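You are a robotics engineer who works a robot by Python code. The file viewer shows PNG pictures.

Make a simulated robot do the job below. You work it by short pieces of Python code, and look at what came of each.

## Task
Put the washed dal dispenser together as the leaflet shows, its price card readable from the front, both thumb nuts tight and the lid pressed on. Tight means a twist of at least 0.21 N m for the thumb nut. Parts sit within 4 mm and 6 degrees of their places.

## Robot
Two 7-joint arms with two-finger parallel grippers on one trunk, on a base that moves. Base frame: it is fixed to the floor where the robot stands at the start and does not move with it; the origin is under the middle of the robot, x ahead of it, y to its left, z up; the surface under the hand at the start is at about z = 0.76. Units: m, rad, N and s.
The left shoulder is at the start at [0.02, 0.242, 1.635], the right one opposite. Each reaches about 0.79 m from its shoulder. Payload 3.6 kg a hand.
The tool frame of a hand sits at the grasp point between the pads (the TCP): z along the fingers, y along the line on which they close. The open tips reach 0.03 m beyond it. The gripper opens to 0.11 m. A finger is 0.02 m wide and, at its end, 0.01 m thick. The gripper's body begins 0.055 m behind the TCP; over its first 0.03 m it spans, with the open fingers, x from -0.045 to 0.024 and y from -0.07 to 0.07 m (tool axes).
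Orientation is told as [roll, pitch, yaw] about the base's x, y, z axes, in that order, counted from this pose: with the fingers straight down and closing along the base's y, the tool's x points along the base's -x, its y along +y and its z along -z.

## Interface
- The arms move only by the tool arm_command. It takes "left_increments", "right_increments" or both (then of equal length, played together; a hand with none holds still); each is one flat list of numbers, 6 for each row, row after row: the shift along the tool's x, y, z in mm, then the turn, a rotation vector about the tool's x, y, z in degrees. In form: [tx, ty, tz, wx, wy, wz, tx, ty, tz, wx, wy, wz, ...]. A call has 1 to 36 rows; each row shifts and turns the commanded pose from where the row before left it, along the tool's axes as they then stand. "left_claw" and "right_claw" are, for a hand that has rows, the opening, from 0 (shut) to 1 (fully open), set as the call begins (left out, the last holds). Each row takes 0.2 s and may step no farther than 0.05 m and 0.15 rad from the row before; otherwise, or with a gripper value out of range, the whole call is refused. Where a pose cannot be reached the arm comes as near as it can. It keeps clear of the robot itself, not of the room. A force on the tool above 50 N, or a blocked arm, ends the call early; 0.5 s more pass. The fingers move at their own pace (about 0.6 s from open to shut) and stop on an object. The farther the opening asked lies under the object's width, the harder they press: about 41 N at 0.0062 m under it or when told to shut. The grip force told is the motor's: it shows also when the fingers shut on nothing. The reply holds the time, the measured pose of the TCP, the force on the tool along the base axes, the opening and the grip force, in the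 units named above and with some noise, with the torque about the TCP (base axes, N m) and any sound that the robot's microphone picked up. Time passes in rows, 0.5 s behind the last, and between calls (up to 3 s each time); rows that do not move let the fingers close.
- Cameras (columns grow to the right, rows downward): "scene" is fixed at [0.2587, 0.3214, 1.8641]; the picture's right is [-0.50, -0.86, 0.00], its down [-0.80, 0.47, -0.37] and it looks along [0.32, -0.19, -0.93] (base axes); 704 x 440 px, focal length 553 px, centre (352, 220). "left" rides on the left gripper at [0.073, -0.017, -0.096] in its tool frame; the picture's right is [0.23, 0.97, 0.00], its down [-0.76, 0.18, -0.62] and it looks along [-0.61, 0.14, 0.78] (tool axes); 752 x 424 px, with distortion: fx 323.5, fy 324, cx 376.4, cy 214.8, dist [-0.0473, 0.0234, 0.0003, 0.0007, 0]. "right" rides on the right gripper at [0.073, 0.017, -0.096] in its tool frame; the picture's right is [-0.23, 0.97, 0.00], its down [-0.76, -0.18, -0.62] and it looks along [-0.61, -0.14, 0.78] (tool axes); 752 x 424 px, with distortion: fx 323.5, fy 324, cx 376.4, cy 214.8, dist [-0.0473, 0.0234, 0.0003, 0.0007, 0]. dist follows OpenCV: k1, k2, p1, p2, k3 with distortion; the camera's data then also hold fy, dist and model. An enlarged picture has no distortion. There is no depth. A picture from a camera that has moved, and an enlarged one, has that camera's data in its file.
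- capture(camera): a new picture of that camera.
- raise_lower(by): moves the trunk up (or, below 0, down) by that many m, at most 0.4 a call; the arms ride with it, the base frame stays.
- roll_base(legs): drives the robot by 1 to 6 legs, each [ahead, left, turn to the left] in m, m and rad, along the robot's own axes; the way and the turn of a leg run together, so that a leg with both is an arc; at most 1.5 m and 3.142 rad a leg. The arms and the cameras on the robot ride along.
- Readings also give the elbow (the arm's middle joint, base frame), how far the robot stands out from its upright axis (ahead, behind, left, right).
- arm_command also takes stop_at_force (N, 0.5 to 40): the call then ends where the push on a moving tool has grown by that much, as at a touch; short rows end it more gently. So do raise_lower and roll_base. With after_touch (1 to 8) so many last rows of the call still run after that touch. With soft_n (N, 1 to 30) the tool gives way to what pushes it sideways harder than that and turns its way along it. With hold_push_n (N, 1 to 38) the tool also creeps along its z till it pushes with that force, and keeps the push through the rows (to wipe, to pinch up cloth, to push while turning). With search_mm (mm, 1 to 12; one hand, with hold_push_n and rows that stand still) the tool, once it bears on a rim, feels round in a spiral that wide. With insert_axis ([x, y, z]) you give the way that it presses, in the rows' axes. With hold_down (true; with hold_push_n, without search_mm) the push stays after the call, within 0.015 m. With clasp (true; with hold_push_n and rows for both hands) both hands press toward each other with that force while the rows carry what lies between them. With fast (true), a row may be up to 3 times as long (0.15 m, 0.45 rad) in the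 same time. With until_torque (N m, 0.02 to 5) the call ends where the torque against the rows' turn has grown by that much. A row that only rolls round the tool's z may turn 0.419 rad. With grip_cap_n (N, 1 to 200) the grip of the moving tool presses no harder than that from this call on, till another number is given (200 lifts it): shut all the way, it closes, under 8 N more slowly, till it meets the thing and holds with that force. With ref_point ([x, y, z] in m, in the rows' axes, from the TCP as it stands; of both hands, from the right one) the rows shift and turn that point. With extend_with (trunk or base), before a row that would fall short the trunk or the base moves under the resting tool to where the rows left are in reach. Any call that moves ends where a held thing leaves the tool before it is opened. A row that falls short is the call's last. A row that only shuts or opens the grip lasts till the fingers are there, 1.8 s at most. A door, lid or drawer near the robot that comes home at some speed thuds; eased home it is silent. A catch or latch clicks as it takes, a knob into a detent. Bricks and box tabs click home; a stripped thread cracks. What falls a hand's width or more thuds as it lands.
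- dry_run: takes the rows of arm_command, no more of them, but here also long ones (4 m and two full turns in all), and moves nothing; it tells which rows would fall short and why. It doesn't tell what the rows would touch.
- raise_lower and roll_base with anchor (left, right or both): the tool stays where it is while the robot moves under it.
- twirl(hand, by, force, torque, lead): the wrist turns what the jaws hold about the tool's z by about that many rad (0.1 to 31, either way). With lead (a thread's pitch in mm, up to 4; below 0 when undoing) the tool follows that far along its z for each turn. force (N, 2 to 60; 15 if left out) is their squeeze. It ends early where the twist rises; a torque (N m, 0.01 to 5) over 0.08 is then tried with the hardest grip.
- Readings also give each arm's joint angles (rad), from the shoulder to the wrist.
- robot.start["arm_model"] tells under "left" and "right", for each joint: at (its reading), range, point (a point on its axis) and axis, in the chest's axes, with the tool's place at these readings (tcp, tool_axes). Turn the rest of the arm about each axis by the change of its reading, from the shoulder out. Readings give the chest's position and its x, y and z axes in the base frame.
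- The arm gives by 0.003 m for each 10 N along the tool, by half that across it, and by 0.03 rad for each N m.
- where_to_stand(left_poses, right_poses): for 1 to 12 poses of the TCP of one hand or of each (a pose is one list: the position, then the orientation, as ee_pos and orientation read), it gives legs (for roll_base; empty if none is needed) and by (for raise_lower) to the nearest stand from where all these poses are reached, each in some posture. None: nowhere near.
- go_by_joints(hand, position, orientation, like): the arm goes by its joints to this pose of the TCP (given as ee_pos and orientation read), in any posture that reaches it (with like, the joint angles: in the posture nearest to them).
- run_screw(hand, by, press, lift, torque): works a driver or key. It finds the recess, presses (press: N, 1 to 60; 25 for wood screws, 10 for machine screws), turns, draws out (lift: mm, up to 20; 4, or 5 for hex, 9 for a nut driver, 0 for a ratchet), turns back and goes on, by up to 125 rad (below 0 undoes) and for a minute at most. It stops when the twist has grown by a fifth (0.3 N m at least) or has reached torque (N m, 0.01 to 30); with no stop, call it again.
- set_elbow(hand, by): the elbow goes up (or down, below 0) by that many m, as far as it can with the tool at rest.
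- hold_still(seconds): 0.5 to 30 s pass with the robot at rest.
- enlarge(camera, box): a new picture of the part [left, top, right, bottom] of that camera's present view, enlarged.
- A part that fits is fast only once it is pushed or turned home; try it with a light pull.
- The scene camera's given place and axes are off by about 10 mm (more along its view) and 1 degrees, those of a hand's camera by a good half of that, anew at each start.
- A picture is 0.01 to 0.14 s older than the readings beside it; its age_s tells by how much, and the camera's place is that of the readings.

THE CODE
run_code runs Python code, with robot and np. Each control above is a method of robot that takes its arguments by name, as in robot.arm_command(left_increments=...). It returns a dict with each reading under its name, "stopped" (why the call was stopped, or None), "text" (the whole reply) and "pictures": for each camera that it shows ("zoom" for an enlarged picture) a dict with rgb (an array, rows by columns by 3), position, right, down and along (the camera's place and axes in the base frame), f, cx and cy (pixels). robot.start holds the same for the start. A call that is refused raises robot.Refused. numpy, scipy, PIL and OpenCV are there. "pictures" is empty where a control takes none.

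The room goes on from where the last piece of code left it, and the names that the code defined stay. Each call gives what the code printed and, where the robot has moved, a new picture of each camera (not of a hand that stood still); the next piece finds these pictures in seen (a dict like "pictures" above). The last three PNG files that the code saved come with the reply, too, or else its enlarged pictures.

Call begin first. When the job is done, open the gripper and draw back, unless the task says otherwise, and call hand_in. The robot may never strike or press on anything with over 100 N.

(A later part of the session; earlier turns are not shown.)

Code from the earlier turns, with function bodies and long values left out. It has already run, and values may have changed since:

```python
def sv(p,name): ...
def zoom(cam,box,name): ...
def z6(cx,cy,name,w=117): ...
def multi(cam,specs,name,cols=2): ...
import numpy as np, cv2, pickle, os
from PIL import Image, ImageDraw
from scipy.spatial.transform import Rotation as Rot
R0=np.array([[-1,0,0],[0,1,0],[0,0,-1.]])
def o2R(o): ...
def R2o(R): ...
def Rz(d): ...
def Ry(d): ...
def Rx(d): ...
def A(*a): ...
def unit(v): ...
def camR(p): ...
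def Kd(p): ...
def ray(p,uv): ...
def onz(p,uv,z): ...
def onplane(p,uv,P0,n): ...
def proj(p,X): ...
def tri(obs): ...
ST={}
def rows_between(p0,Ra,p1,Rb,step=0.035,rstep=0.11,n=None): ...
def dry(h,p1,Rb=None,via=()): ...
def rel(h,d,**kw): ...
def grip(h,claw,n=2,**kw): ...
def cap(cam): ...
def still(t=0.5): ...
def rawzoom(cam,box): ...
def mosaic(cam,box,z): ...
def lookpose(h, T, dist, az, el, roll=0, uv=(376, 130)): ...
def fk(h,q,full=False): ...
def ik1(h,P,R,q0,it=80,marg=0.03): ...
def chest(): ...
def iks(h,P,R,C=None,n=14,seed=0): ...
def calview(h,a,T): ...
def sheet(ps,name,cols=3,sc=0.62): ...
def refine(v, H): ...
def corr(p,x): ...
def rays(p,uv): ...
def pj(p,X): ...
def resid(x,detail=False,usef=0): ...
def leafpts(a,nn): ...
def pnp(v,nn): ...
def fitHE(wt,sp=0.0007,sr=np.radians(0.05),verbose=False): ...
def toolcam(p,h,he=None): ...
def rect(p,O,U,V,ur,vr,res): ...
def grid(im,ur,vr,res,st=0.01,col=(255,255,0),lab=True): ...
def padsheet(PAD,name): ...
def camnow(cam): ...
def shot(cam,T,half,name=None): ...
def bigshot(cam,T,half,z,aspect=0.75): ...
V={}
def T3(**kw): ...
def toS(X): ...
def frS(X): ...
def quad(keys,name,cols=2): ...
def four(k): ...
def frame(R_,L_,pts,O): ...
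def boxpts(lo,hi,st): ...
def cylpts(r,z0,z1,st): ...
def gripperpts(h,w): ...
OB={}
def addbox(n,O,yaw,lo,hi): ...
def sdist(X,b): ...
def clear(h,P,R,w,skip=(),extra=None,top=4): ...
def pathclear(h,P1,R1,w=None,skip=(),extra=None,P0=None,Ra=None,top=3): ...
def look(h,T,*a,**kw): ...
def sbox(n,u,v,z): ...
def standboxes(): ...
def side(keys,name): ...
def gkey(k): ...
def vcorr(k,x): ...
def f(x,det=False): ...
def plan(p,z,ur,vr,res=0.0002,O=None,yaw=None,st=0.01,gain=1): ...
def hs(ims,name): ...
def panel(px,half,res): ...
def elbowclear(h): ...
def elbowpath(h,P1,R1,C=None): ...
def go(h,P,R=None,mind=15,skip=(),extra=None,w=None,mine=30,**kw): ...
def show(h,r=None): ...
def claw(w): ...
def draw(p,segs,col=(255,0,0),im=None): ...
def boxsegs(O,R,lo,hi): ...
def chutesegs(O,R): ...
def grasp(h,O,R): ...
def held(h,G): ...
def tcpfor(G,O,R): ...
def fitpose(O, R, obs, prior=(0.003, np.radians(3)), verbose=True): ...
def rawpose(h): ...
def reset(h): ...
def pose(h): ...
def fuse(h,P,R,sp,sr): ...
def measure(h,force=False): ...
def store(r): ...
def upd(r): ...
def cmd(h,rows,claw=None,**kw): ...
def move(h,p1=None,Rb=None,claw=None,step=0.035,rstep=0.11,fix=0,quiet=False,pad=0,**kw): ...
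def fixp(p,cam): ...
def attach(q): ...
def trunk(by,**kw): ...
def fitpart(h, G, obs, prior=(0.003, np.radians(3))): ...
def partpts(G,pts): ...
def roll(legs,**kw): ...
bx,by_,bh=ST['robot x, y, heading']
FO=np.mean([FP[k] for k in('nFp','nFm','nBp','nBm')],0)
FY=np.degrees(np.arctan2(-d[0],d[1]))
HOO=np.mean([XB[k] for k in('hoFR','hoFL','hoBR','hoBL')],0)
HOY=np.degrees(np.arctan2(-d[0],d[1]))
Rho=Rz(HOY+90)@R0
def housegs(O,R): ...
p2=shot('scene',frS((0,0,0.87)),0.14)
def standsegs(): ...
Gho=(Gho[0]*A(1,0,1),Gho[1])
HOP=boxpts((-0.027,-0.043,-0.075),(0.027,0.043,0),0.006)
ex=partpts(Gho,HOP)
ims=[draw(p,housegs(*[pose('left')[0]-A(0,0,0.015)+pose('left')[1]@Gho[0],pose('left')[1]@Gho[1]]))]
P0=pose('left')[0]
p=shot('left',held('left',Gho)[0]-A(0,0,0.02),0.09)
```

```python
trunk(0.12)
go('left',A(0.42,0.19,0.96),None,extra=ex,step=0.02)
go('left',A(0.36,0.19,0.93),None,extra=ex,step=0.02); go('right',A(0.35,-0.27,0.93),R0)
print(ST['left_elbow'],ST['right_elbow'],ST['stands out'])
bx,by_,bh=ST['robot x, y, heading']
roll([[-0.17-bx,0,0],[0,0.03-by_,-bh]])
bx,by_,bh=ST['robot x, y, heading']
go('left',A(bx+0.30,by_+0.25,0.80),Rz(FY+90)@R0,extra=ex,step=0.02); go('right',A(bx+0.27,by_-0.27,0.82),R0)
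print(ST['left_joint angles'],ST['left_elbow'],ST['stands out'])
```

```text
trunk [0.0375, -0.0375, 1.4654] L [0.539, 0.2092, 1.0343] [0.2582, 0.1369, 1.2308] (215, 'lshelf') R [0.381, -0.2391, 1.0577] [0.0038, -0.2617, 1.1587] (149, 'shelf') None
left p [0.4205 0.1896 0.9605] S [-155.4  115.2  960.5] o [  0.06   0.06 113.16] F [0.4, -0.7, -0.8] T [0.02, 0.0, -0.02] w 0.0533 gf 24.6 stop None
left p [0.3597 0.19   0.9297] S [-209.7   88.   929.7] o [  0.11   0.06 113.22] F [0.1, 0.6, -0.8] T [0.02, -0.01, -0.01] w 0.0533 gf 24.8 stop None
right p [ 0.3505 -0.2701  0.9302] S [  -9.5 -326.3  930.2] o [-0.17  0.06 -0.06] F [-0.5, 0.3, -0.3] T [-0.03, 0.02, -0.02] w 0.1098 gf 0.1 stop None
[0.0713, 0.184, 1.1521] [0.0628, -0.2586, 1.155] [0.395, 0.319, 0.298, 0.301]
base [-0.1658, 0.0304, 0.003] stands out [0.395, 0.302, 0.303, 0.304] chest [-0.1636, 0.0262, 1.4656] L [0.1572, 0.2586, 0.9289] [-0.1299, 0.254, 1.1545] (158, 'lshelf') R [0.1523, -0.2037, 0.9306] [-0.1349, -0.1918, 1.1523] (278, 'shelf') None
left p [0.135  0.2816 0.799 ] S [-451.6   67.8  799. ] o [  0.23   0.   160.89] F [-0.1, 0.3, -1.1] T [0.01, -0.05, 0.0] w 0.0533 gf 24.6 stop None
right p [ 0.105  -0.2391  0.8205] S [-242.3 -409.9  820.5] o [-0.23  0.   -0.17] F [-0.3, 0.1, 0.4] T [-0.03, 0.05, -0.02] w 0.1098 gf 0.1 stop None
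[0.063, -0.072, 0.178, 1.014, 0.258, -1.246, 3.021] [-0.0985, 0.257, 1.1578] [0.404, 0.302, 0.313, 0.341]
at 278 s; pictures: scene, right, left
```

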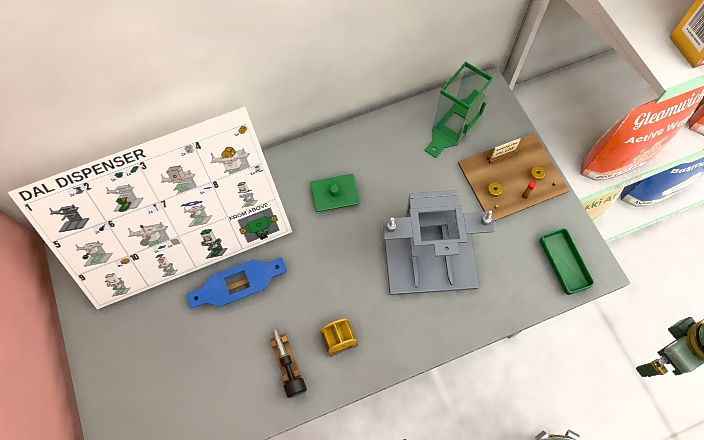

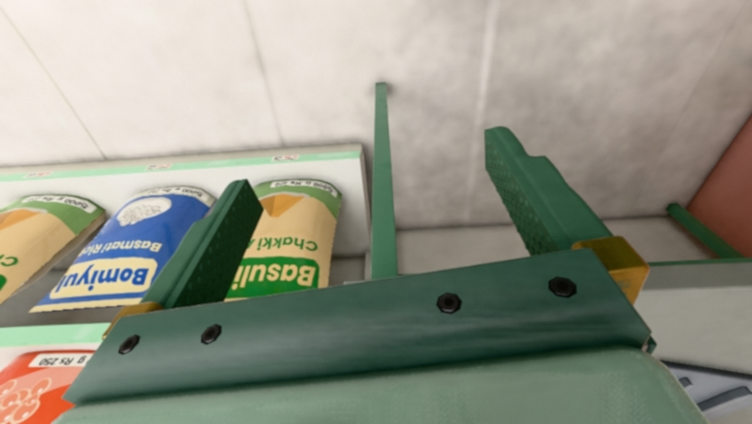

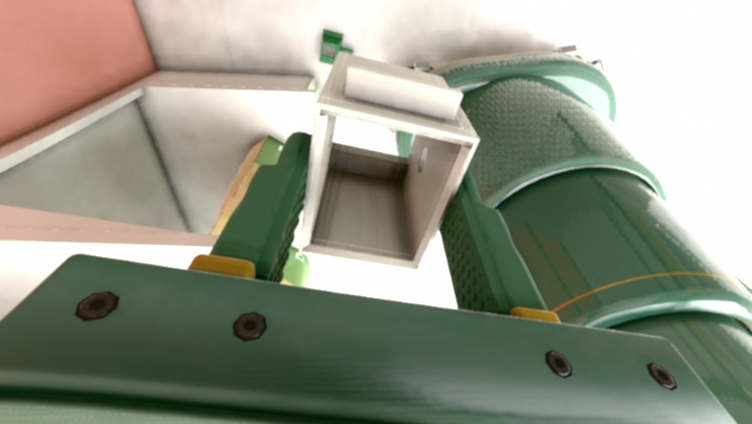

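```python
addbox('tleg2',(0.295,-0.24,0),-8.3,(-0.03,-0.03,0),(0.03,0.03,0.7))
trunk(-0.3); trunk(-0.2); trunk(-0.078); print(ST['stands out'],ST['left_joint angles'],ST['trunk travel left (down, up)'])
RF=Rz(FY); FO0=FO*A(1,1,0)
def frF(X): return FO0+RF@np.array(X,float)
Rfl=Rz(FY+90)@R0
for s_,zb in((0.057,0.07),(0.057,0.032),(0.057,0.028)):
    P=frF((s_,0,zb+0.083)); print(P,dry('left',P,Rfl)[:200],clear('left',P,Rfl,0.053,extra=ex),elbowpath('left',P,Rfl))
```

```text
trunk [-0.1286, 0.0304, 1.2381] L [0.1347, 0.2806, 0.5711] [-0.1024, 0.2449, 0.9232] (136, 'table') R [0.104, -0.2375, 0.5909] [-0.1438, -0.2367, 0.9255] (93, 'table') None
   > left hand out of reach, approached as far as the arm can: row 1 (row 1: the arm would meet the robot's body; short by 0.07 m and 0.0 rad)
trunk [-0.0541, 0.0305, 1.0352] L [0.1348, 0.2819, 0.37] [-0.1011, 0.2495, 0.7234] (141, 'lshelf') R [0.1036, -0.2382, 0.3892] [-0.1414, -0.2345, 0.7361] (111, 'tleg2') None
trunk [-0.0175, 0.0301, 0.961] L [0.1355, 0.2811, 0.2928] [-0.092, 0.248, 0.6529] (139, 'lshelf') R [0.1048, -0.2388, 0.312] [-0.1331, -0.2326, 0.6688] (111, 'tleg2') None
[0.403, 0.302, 0.312, 0.34] [0.028, -0.096, 0.148, 1.447, 0.307, -1.223, 2.988] [-0.071, 0.693]
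[0.0713 0.4564 0.153 ] left hand would fall short: row 3 (row 3: the arm is stretched; short by 0.049 m and 0.0 rad; the last pose is in reach with the trunk moved by -0.05 m; with extend_with the robot looks for a place fr [(28.2, 'body', 'lshelf'), (30.2, 'held', 'fchute'), (30.3, 'held', 'lshelf'), (30.9, 'wrist', 'lshelf')] ((26, 'lshelf', 1.0), array([0.0208, 0.3601, 0.6532]))
[0.0713 0.4564 0.115 ] left hand would fall short: row 2, 3 (row 2: the arm is stretched; short by 0.004 m and 0.0 rad; no clear posture reaches the last pose from here; with extend_with the robot looks for a place from whi [(3.8, 'held', 'fchute'), (28.2, 'body', 'lshelf'), (30.3, 'held', 'lshelf'), (30.9, 'wrist', 'lshelf')] ((16, 'lshelf', 1.0), array([0.0138, 0.3722, 0.6566]))
[0.0713 0.4564 0.111 ] left hand would fall short: row 2, 3 (row 2: the arm is stretched; short by 0.006 m and 0.0 rad; no clear posture reaches the last pose from here; with extend_with the robot looks for a place from whi [(3.8, 'held', 'fchute'), (27.8, 'held', 'floor'), (28.2, 'body', 'lshelf'), (30.3, 'held', 'lshelf')] ((17, 'lshelf', 1.0), array([0.0136, 0.3586, 0.6523]))
at 286 s; pictures: scene, right, left
```

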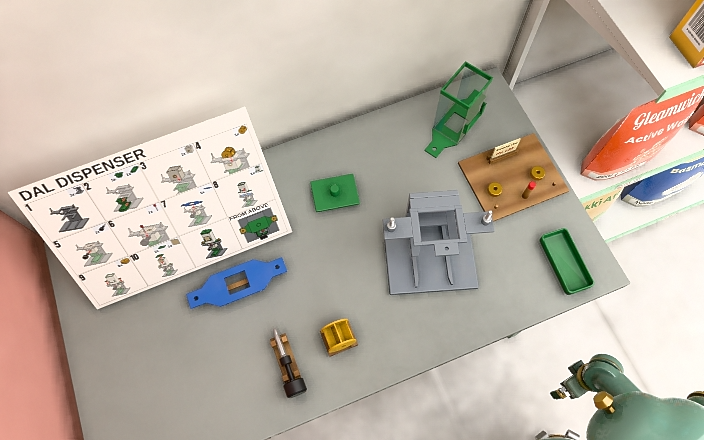

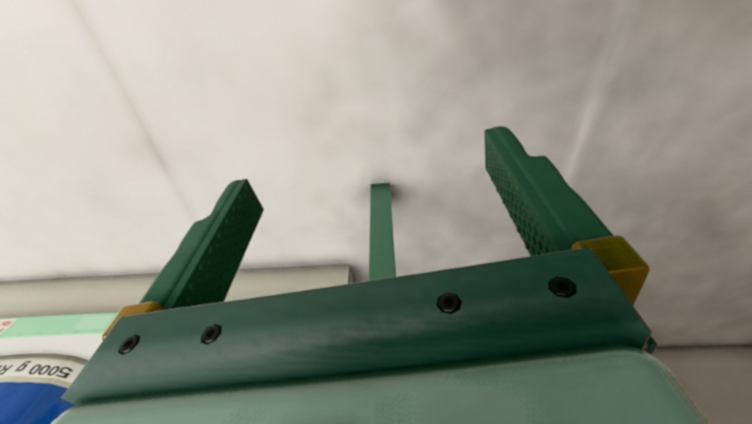

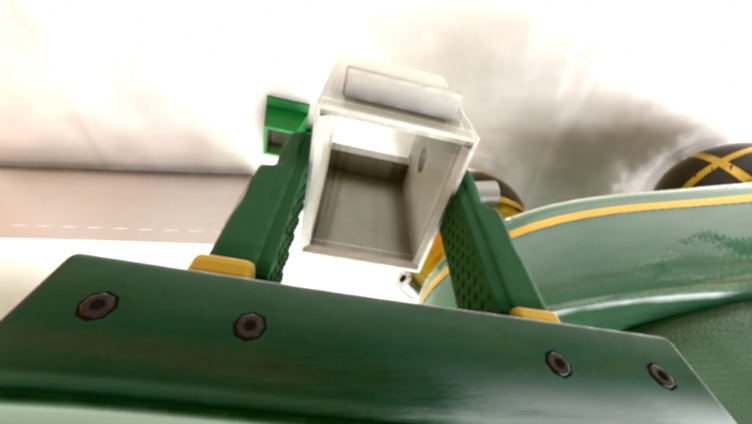

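```python
trunk(-0.071); print(ST['stands out'],ST['left_joint angles'],ST['trunk travel left (down, up)'])
for s_,zb in((0.053,0.06),(0.053,0.032),(0.053,0.028)):
    P=frF((s_,-0.010,zb+0.083)); print(P,dry('left',P,Rfl)[:200],clear('left',P,Rfl,0.053,extra=ex),elbowpath('left',P,Rfl))
```

```text
trunk [0.0193, 0.0311, 0.8865] L [0.1358, 0.2812, 0.2218] [-0.0877, 0.2471, 0.5893] (143, 'lshelf') R [0.1047, -0.2393, 0.2431] [-0.1254, -0.2336, 0.6107] (111, 'tleg2') None
[0.403, 0.302, 0.312, 0.34] [0.038, -0.091, 0.134, 1.52, 0.312, -1.189, 2.979] [0.0, 0.763]
[0.0794 0.4494 0.143 ] every row is in reach [(19.9, 'held', 'fchute'), (38.0, 'body', 'lshelf'), (40.0, 'wrist', 'lshelf'), (40.4, 'held', 'lshelf')] ((11, 'lshelf', 1.0), array([-0.0344,  0.3629,  0.5848]))
[0.0794 0.4494 0.115 ] every row is in reach [(-0.2, 'held', 'fchute'), (31.8, 'held', 'floor'), (38.0, 'body', 'lshelf'), (40.0, 'wrist', 'lshelf')] ((30, 'lshelf', 1.0), array([0.0275, 0.3638, 0.5769]))
[0.0794 0.4494 0.111 ] left hand would fall short: row 3 (row 3: the arm is stretched; short by 0.004 m and 0.0 rad; another posture of the arm reaches the last pose; with extend_with the robot looks for a place from which  [(-0.2, 'held', 'fchute'), (27.8, 'held', 'floor'), (38.0, 'body', 'lshelf'), (40.0, 'wrist', 'lshelf')] ((34, 'lshelf', 0.86), array([0.0534, 0.364 , 0.5774]))
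at 287 s; pictures: scene, right, left
```

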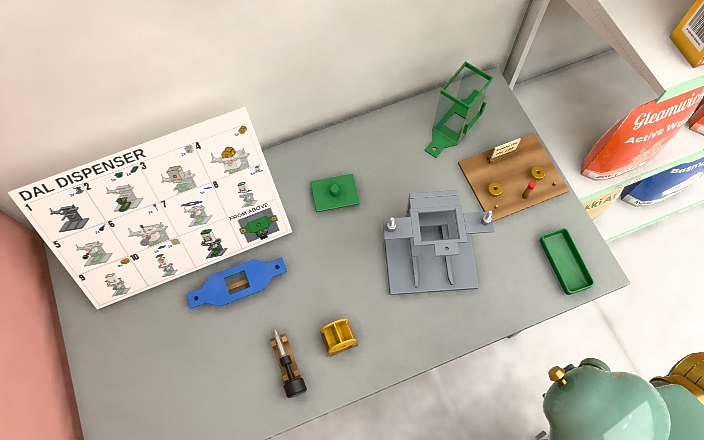

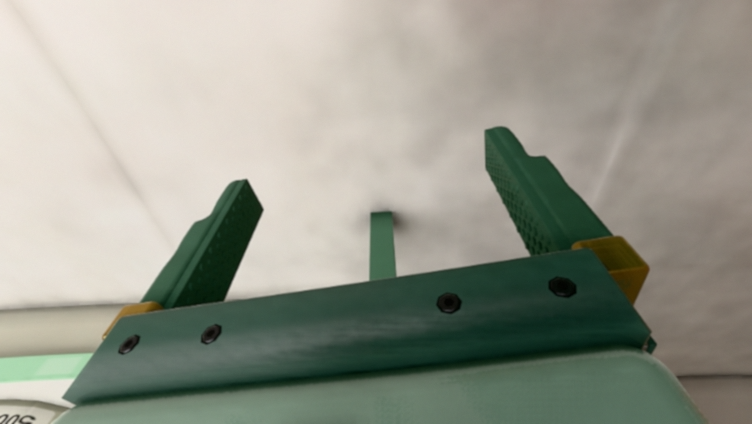

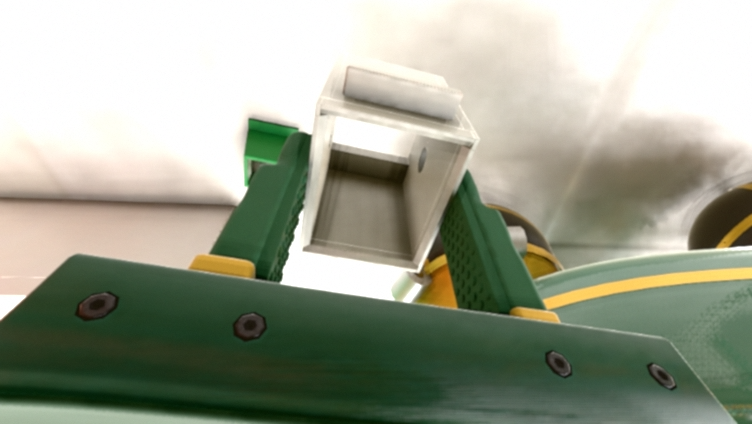

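```python
def fchsegs(O,R):
    # upside-down chute; O on the floor under its middle, R's x toward its back
    n=np.array([[-0.018,-0.0177,0.039],[0.018,-0.0177,0.039],[0.018,0.0177,0.039],[-0.018,0.0177,0.039],[-0.018,-0.0177,0.039]])@R.T+O
    return boxsegs(O,R,(-0.025,-0.038,0),(0.025,0.038,0.003))+boxsegs(O,R,(-0.057,-0.008,0),(-0.025,0.008,0.012))+[n]
go('left',A(0.125,0.36,0.15),Rfl,extra=ex,step=0.015)
go('left',frF((0.055,-0.010,0.134)),Rfl,extra=ex,step=0.012,mind=8,mine=15); still()
print(ST['left_joint angles'])
p=shot('left',frF((0.02,0,0.04)),0.13); Image.fromarray(draw(p,fchsegs(FO0,RF),(255,255,0),draw(p,housegs(*held('left',Gho))))).save('a.png')
```

```text
left p [0.1246 0.3616 0.1499] S [-497.1  134.4  149.9] o [  0.     0.46 161.57] F [-1.3, -0.6, -1.5] T [0.0, 0.02, 0.0] w 0.0533 gf 25.0 stop None
left p [0.0805 0.451  0.1341] S [-576.9  194.1  134.1] o [  0.06  -0.11 161.52] F [-0.1, -0.2, 0.0] T [-0.03, 0.04, -0.03] w 0.0533 gf 24.1 stop None
   elbow [-0.0189, 0.3506, 0.5761] predicted [-0.0178  0.3498  0.5772] (20, 'lshelf')
[0.276, 0.211, 0.333, 0.731, 0.691, -0.696, 2.285]
at 292 s; pictures: scene, left, a.png
```

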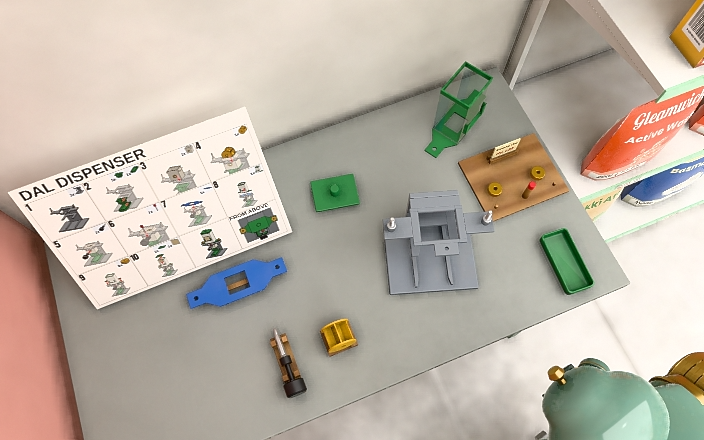

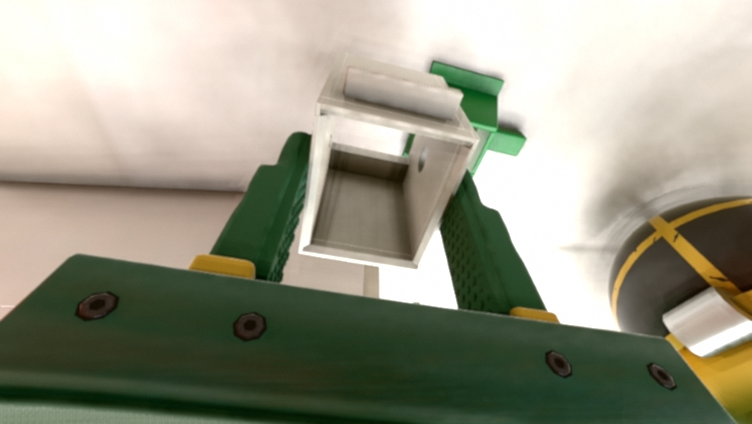

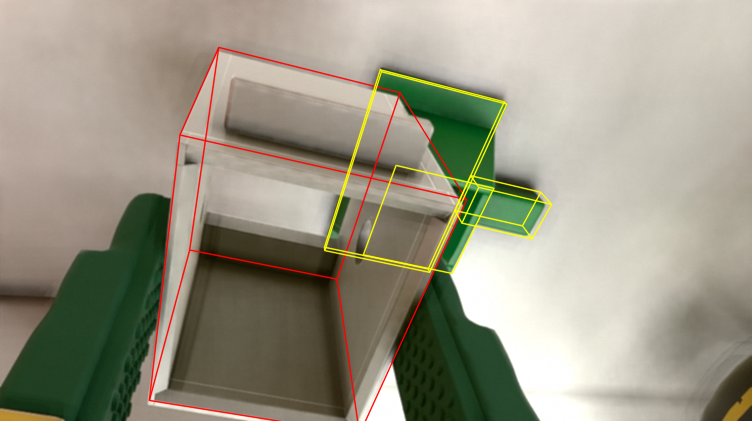

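```python
ph=fixp(rawzoom('left',[230,40,640,285]),'left')
ph2=shot('left',held('left',Gho)[0]-A(0,0,0.012),0.095)
Image.fromarray(draw(ph2,housegs(*held('left',Gho)))).save('a.png'); sv(ph2,'b.png')
```

```text
at 292 s; pictures: a.png, b.png
```

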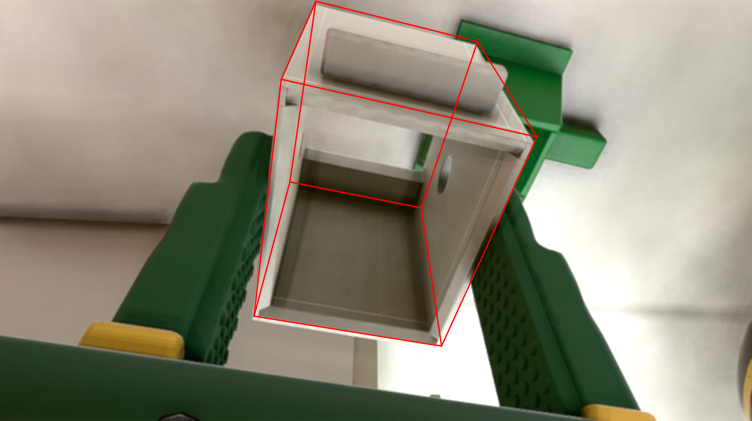

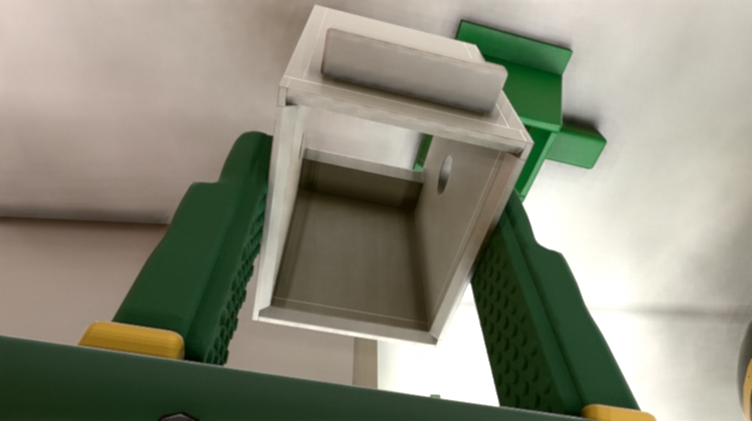

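```python
a_,b_=0.0268,0.0328
G2=fitpart('left',Gho,[(ph2,(a_,-b_,0),(280,83)),(ph2,(-a_,-b_,0),(532,142)),(ph2,(a_,b_,0),(252,320)),(ph2,(-a_,b_,0),(436,344)),(ph2,(a_,-b_,-0.075),(315,4)),(ph2,(-a_,-b_,-0.075),(477,45))])
print(G2[0]*1000,Gho[0]*1000)
```

```text
shift mm [ 0.44  1.29 -0.71] turn [-0.17  0.02 -0.33] res [-0.2  0.7  0.3 -0.1 -0.1 -3.4  1.6  3.  -0.1 -0.2 -1.7 -0.2]
[-1.9163 -0.435   8.7942] [-0.6208 -0.      8.088 ]
at 292 s; pictures: none, as the robot has not moved
```

```python
Gho=G2; ex=partpts(Gho,HOP)
grip('left',claw(0.0455),n=2)
OB.pop('fchute')
go('left',frF((0.055,-0.010,0.115)),Rfl,extra=ex,step=0.007,mind=8,mine=15)
go('left',frF((0.012,-0.008,0.113)),Rfl,extra=ex,step=0.006,mind=8,mine=12); still()
p=shot('left',frF((-0.02,0,0.04)),0.13); Image.fromarray(draw(p,fchsegs(frF((-0.033,0,0)),RF),(255,255,0),draw(p,housegs(*held('left',Gho))))).save('a.png')
```

```text
left p [0.0806 0.4509 0.1343] S [-576.8  194.1  134.3] o [  0.06  -0.11 161.52] F [0.1, -0.8, -0.6] T [-0.04, 0.01, -0.01] w 0.0535 gf 40.5 stop None
   > left_mean force: [-0.04, -0.33, -0.89]
left p [0.0797 0.4513 0.1149] S [-577.8  194.1  114.9] o [  0.06  -0.06 161.  ] F [-0.1, -0.4, -0.7] T [0.01, 0.0, 0.04] w 0.0535 gf 40.5 stop None
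   elbow [0.0336, 0.3585, 0.5755] predicted [0.0288 0.3583 0.5745] (31, 'lshelf')
left p [0.0641 0.4111 0.1128] S [-573.5  151.2  112.8] o [ -0.06  -0.17 161.  ] F [0.7, -0.1, -0.6] T [-0.01, -0.03, -0.06] w 0.0535 gf 39.8 stop None
   elbow [-0.0052, 0.3313, 0.5724] predicted [-0.0042  0.3313  0.5726] (37, 'lshelf')
at 296 s; pictures: scene, left, a.png
```

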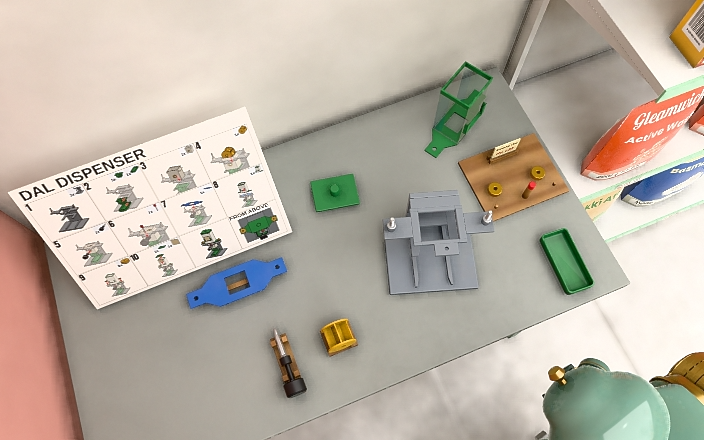

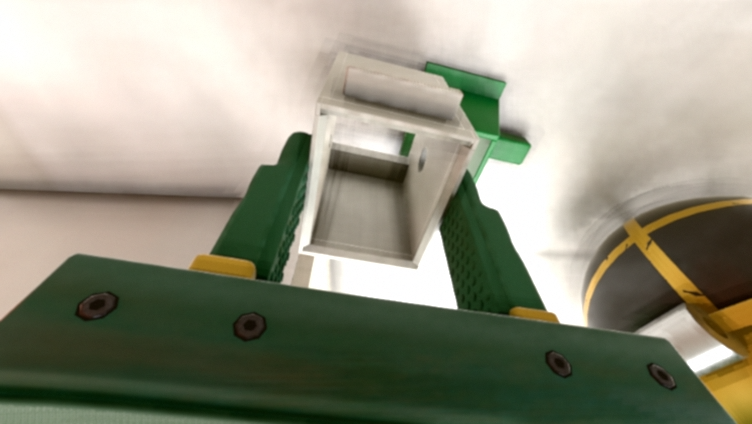

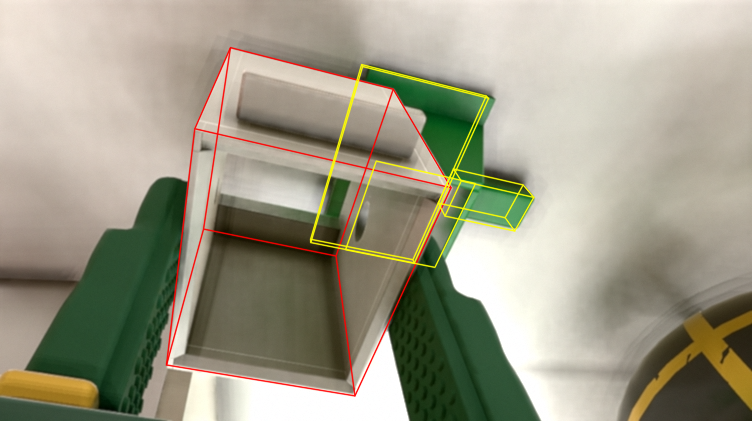

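```python
bx,by_,bh=ST['robot x, y, heading']
d=Rz(-np.degrees(bh))@RF@A(-0.11,0,0)
roll([[d[0],d[1],0]],stop_at_force=8); still()
O,R=held('left',Gho)
Oc=O*A(1,1,0)+RF@A(-0.047,0.008,0); print(Oc)
p=shot('left',Oc+A(0,0,0.04),0.13); Image.fromarray(draw(p,fchsegs(Oc,RF),(255,255,0),draw(p,housegs(*held('left',Gho))))).save('a.png')
```

```text
base [-0.2013, -0.0743, 0.003] stands out [0.366, 0.315, 0.441, 0.34] chest [-0.0149, -0.0743, 0.886] L [0.0276, 0.3065, 0.1131] [-0.0407, 0.227, 0.5727] (110, 'lshelf') R [0.0701, -0.3439, 0.2412] [-0.1586, -0.3391, 0.6072] (158, 'tleg2') None
[0.0032 0.2656 0.    ]
at 299 s; pictures: scene, right, left, a.png
```

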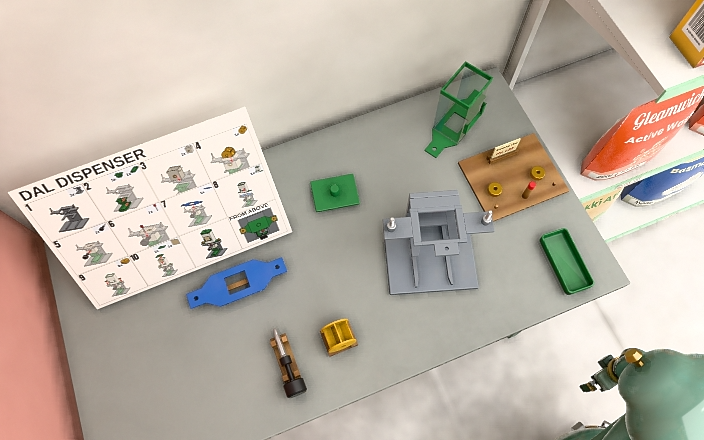

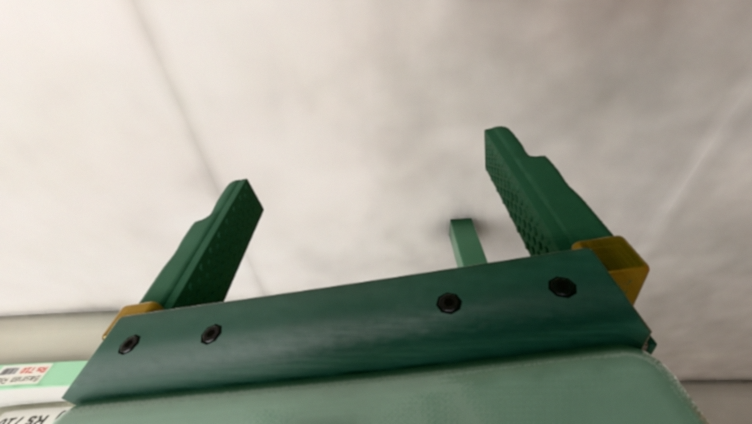

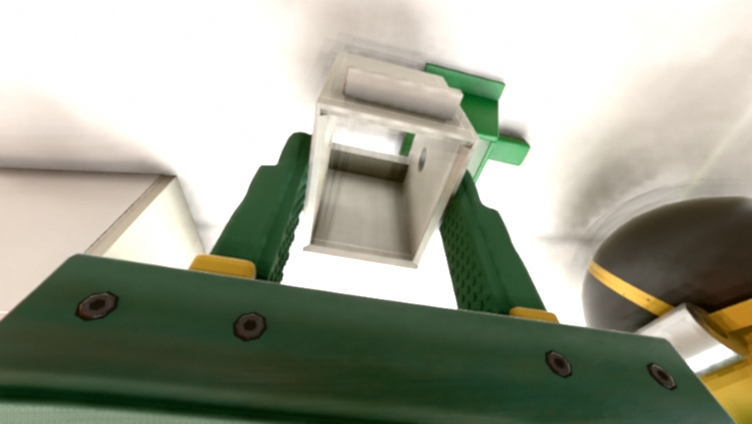

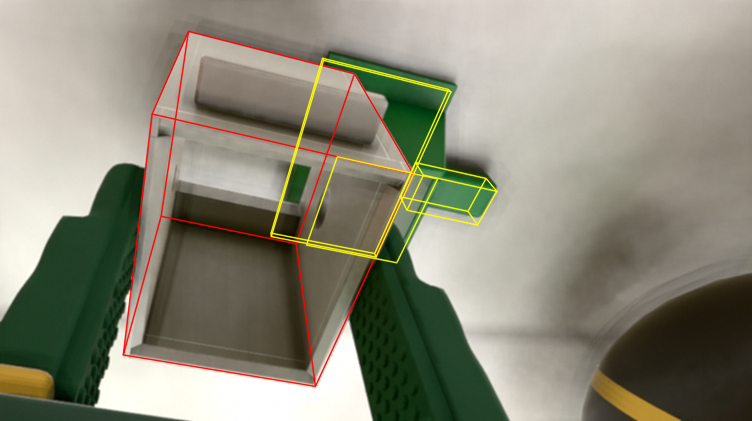

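```python
P=pose('left')[0]
go('left',P+RF@A(0.008,0,0)+A(0,0,0.03),None,extra=ex,step=0.008,mind=8)
roll([[-0.018,0.03,0]])
go('left',Oc+RF@A(0.075,0.025,0.145),Rfl,extra=ex,step=0.015,mind=8); still()
p=shot('left',Oc+A(0,0,0.02),0.085); V['t1']=p
Image.fromarray(cv2.resize(draw(p,fchsegs(Oc,RF),(255,255,0)),None,fx=1,fy=1)).save('a.png'); sv(p,'b.png')
```

```text
left p [0.0306 0.313  0.1423] S [-558.8   48.5  142.3] o [  0.06  -0.17 161.06] F [-0.2, -0.5, -1.3] T [0.0, 0.01, 0.04] w 0.0535 gf 39.8 stop None
base [-0.2189, -0.0441, 0.002] stands out [0.366, 0.32, 0.449, 0.34] chest [-0.0336, -0.0433, 0.8874] L [0.013, 0.3445, 0.1424] [-0.1009, 0.2453, 0.5784] (68, 'lshelf') R [0.051, -0.3126, 0.242] [-0.1752, -0.3073, 0.6092] (167, 'tleg2') None
left p [0.0034 0.3438 0.1449] S [-597.    63.7  144.9] o [  0.06  -0.17 161.06] F [0.1, -0.9, -1.4] T [0.01, 0.03, -0.02] w 0.0535 gf 40.1 stop None
at 303 s; pictures: scene, right, left, a.png, b.png
```

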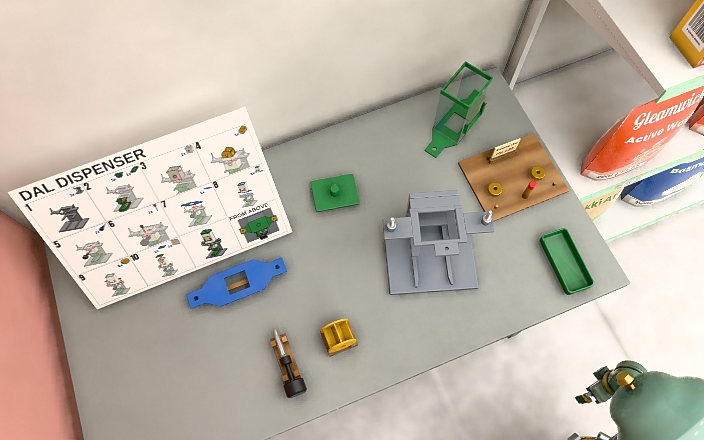

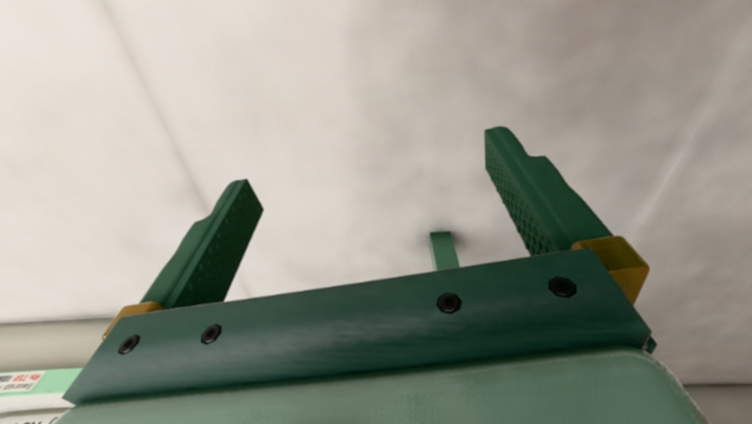

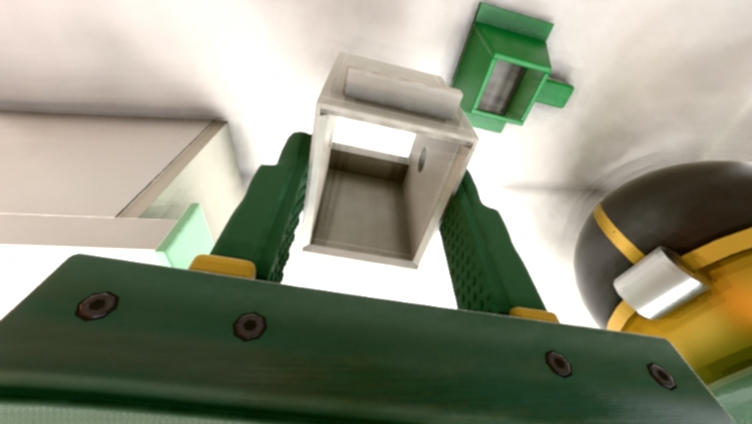

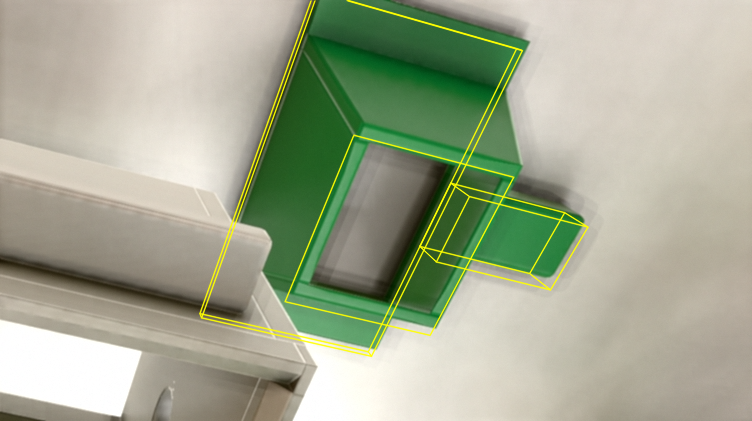

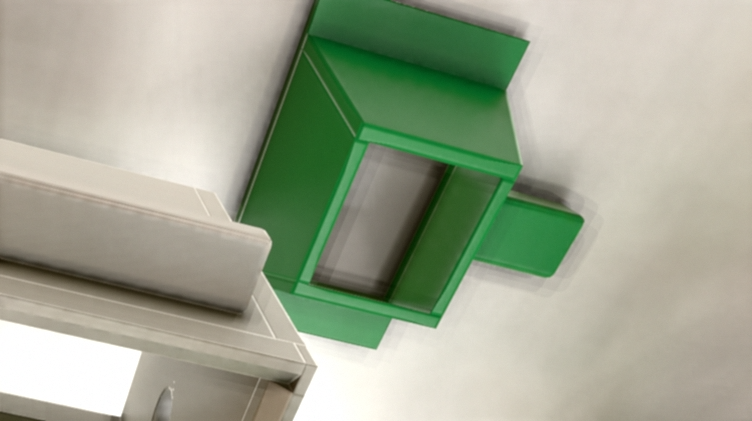

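```python
Oc2,RF2=fitpose(Oc,RF,[(p,(0.018,-0.0177,0.039),(361,124)),(p,(-0.018,-0.0177,0.039),(521,166)),(p,(0.018,0.0177,0.039),(294,293)),(p,(-0.018,0.0177,0.039),(436,328)),(p,(-0.025,-0.038,0.003),(529,42)),(p,(-0.025,0.038,0.003),(376,349))],prior=(A(0.01,0.01,0.0003),np.radians([0.05,0.05,5])))
FY2=np.degrees(Rot.from_matrix(RF2).as_euler('xyz'))[2]; RF2=Rz(FY2); Oc2[2]=0; print(Oc2,FY2)
EDGE=A(-0.0268,0,-0.075); Rh=RF2@Ry(-8)
def edgepose(s_,z):
    return tcpfor(Gho,Oc2+RF2@A(s_,0,z)-Rh@EDGE,Rh)
def fmean(h,n=4):
    r=cmd(h,[[0]*6]*n); return np.array(r[h+'_mean force'])
P,R=edgepose(0.0135,0.045); go('left',P,R,extra=ex,step=0.012,mind=8,fix=1)
print(dry('left',edgepose(0.025+0.0335,0.022)[0],R))
F0=fmean('left',8); print('F0',F0)
for z in np.arange(0.042,0.0365,-0.0005):
    p0,Ra=pose('left'); r=cmd('left',rows_between(p0,Ra,edgepose(0.0135,z)[0],Ra)+[[0]*6]*4); F=np.array(r['left_mean force'])-F0
    print(round(z,4),F,ST['left_ee_pos'])
    if F[2]>2.0: break
p=shot('left',Oc2+A(0,0,0.03),0.12); Image.fromarray(draw(p,fchsegs(Oc2,RF2),(255,255,0),draw(p,housegs(*held('left',Gho))))).save('a.png')
```

```text
shift mm [-0.6  -2.11 -0.17] turn [ 0.01 -0.01 -0.09] res [ 0.2  0.4  0.7  1.3 -2.9 -0.1  0.7 -0.8  0.7 -1.1  0.5  0.6]
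[0.005  0.2644 0.    ] 71.12439633570672
left p [0.0159 0.2902 0.1316] S [-561.6   21.5  131.6] o [ -8.25   0.   161.52] F [-0.8, 0.0, -1.3] T [-0.02, 0.02, 0.02] w 0.0535 gf 40.2 stop None
every row is in reach
F0 [-0.07  0.06 -1.02]
0.042 [ 0.1  -0.16 -0.1 ] [0.0169, 0.2909, 0.128]
0.0415 [-0.07  0.    0.33] [0.0168, 0.2907, 0.128]
0.041 [0.27 0.1  0.06] [0.0168, 0.2908, 0.128]
0.0405 [ 0.27 -0.23  0.44] [0.0156, 0.2905, 0.127]
0.04 [-0.1  -0.29  0.65] [0.0155, 0.2889, 0.1271]
0.0395 [0.07 0.01 2.1 ] [0.0155, 0.2889, 0.127]
at 313 s; pictures: scene, left, a.png
```

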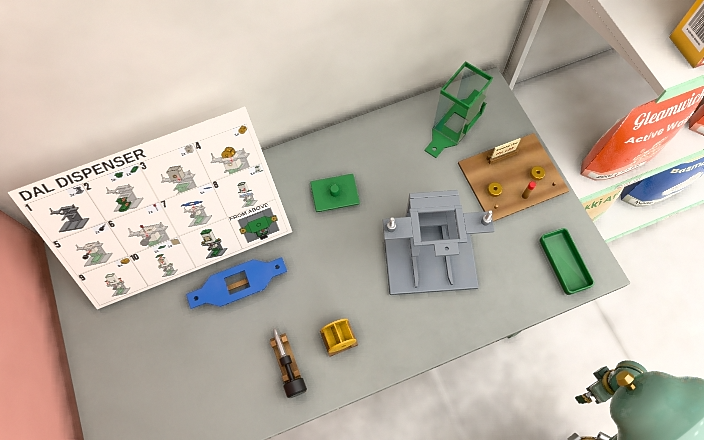

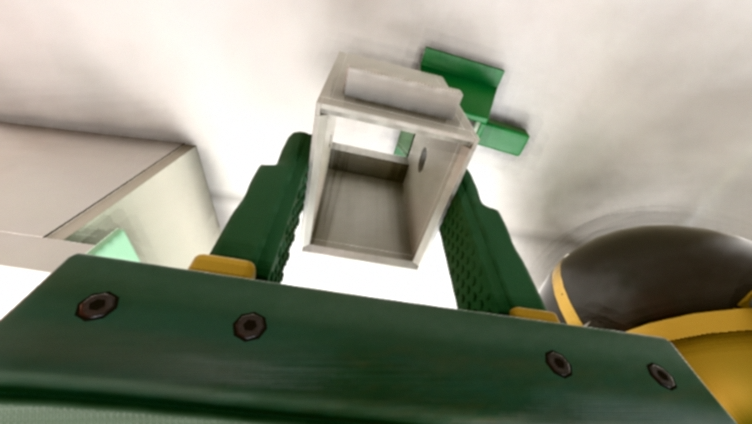

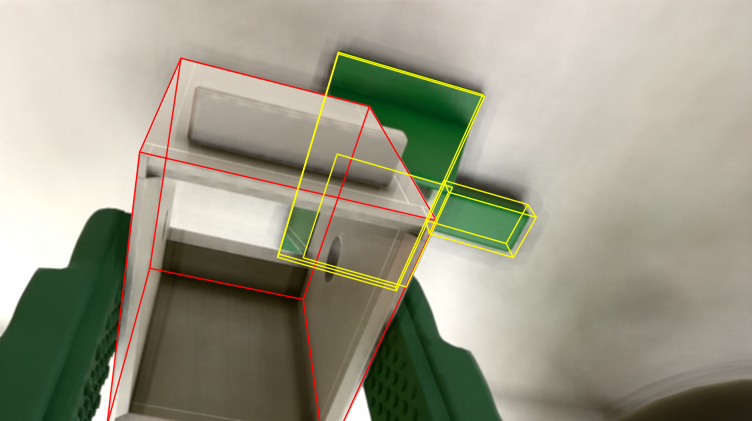

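```python
def arc(phi): f_=np.radians(phi); return A(-0.0115*np.cos(f_)+0.0400*np.sin(f_),0,0.0115*np.sin(f_)+0.0400*np.cos(f_))
def delta_rows(h,ds):
    R=pose(h)[1]; return [list(R.T@np.array(d)*1000)+[0,0,0] for d in ds]
def tipto(a,b,extra0=0):
    ph_=np.linspace(a,b,int(abs(b-a)/1.5)+1); ds=[RF2@(arc(y)-arc(x)) for x,y in zip(ph_[:-1],ph_[1:])]
    if extra0: ds=[A(0,0,-extra0)]+ds
    r=cmd('left',delta_rows('left',ds)+[[0]*6]*4); print(b,RF2.T@(np.array(r['left_mean force'])-F0),r['stopped'])
def tipview(phi):
    Rt=RF2@Ry(phi); Ot=Oc2+RF2@A(0.025,0,0)-Rt@A(0.025,0,0)
    p=shot('left',Oc2+RF2@A(0.01,0,0.03),0.12); return draw(p,fchsegs(Ot,Rt),(255,255,0))
tipto(0,12,0.0003); i1=tipview(12)
tipto(12,25); i2=tipview(25); hs([i1,i2],'a.png')
```

```text
12 [-0.2077 -0.1344  0.42  ] None
25 [-0.1339  0.1444  0.35  ] None
at 318 s; pictures: scene, left, a.png
```

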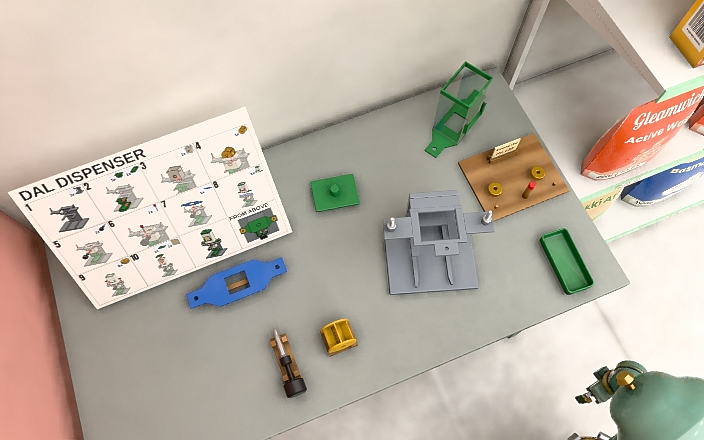

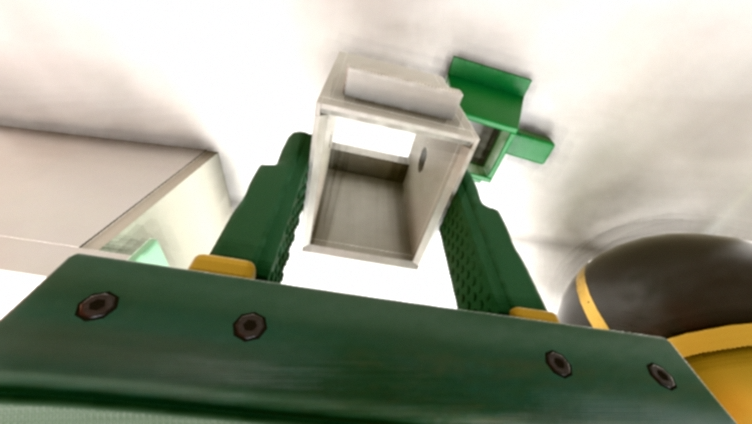

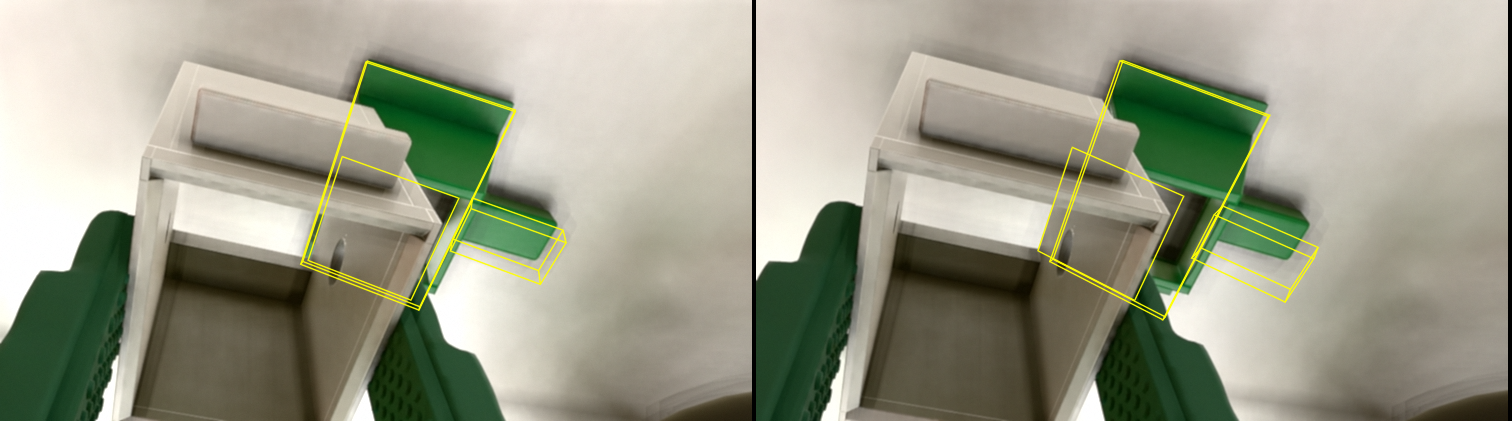

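```python
go('left',pose('left')[0]+A(0,0,0.02),None,extra=ex,step=0.01,mind=8)
CORN=A(-0.0268,-0.0328,-0.075); DIAG=unit([1,1,0])
def cornerpose(cp,theta,d):
    Rh=RF2@Ry(-theta)@Rz(-45)
    return tcpfor(Gho,Oc2+RF2@np.array(cp)-Rh@(CORN+DIAG*d),Rh)
P,R=cornerpose((0.0152,0,0.052),22,0.0086); go('left',P,R,extra=ex,step=0.012,rstep=0.08,mind=8,fix=1); still()
p=shot('left',Oc2+A(0,0,0.03),0.095); Image.fromarray(draw(p,fchsegs(Oc2,RF2),(255,255,0),draw(p,housegs(*held('left',Gho))))).save('a.png'); sv(p,'b.png')
print(dry('left',*cornerpose((0.025+0.0345,0,0.021),6,0.0045)))
```

```text
left p [0.0219 0.3073 0.1469] S [-564.    39.5  146.9] o [ -8.25   0.   161.52] F [-0.7, 0.1, -0.2] T [0.0, -0.01, -0.05] w 0.0535 gf 40.5 stop None
left p [0.0063 0.278  0.1416] S [-564.7    6.3  141.6] o [-16.27 -15.18 118.32] F [-0.2, -0.2, -0.8] T [-0.03, -0.01, -0.04] w 0.0535 gf 40.2 stop None
every row is in reach
at 323 s; pictures: scene, left, a.png, b.png
```

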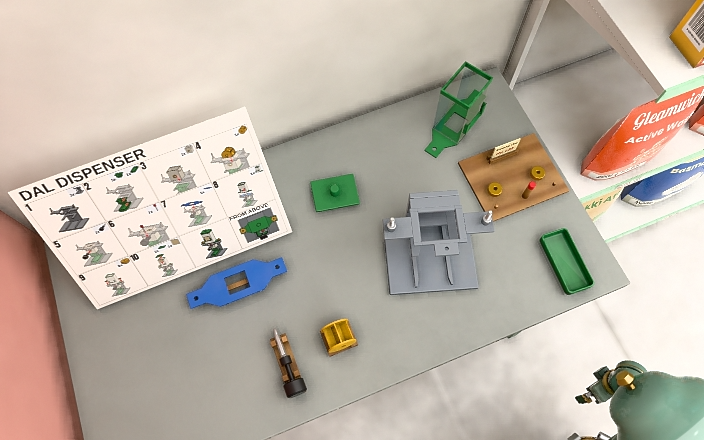

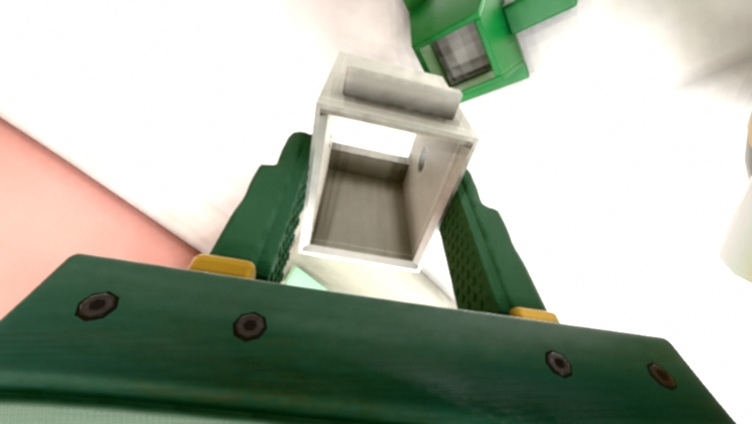

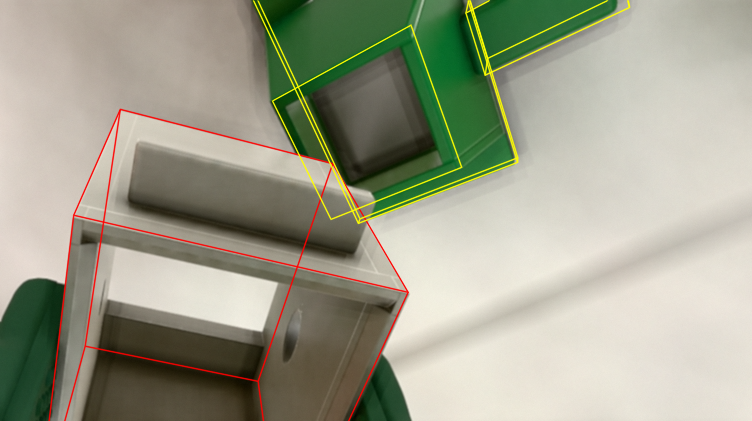

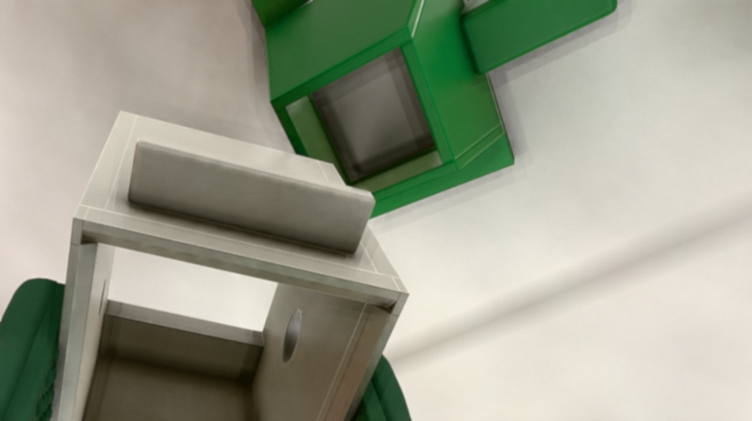

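```python
Oc2=Oc2+RF2@A(0.0006,0,0)
go('left',*cornerpose((0.0152,0,0.043),22,0.0086),extra=ex,step=0.004,mind=8)
F0=fmean('left',8); zc=0.043
for k in range(14):
    r=cmd('left',delta_rows('left',[A(0,0,-0.0005)])+[[0]*6]*4); zc-=0.0005; F=RF2.T@(np.array(r['left_mean force'])-F0)
    print(round(zc,4),F)
    if F[2]>2.2: break
def arc(phi): f_=np.radians(phi); return A(0.025-0.0098*np.cos(f_)+0.0398*np.sin(f_),0,0.0098*np.sin(f_)+0.0398*np.cos(f_))
def tpose(phi): return cornerpose(arc(phi),max(6,22-0.4*max(0,phi-10)),np.interp(phi,[35,65],[0.0086,0.005]))
def tipto(a,b):
    ph_=np.linspace(a,b,int(abs(b-a)/1.5)+1); rows=[]
    for x,y in zip(ph_[:-1],ph_[1:]): rows+=rows_between(*tpose(x),*tpose(y),n=1)
    r=cmd('left',rows+[[0]*6]*4); print(b,RF2.T@(np.array(r['left_mean force'])-F0),r['stopped'])
tipto(0,8); tipto(8,15); i1=tipview(15); hs([i1],'a.png')
```

```text
left p [0.007  0.2787 0.1327] S [-564.3    7.3  132.7] o [-16.04 -15.7  118.43] F [-0.5, 0.2, -0.7] T [0.01, 0.01, 0.02] w 0.0535 gf 40.5 stop None
0.0425 [-0.1875  0.1156  0.    ]
0.042 [0.1661 0.1942 0.26  ]
0.0415 [0.1813 0.2734 0.05  ]
0.041 [ 0.0318 -0.433   0.41  ]
0.0405 [-0.2221  0.0932  2.87  ]
8 [-1.0273  0.3463  6.09  ] None
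15 [-0.5309 -0.4563  1.72  ] None
at 334 s; pictures: scene, left, a.png
```

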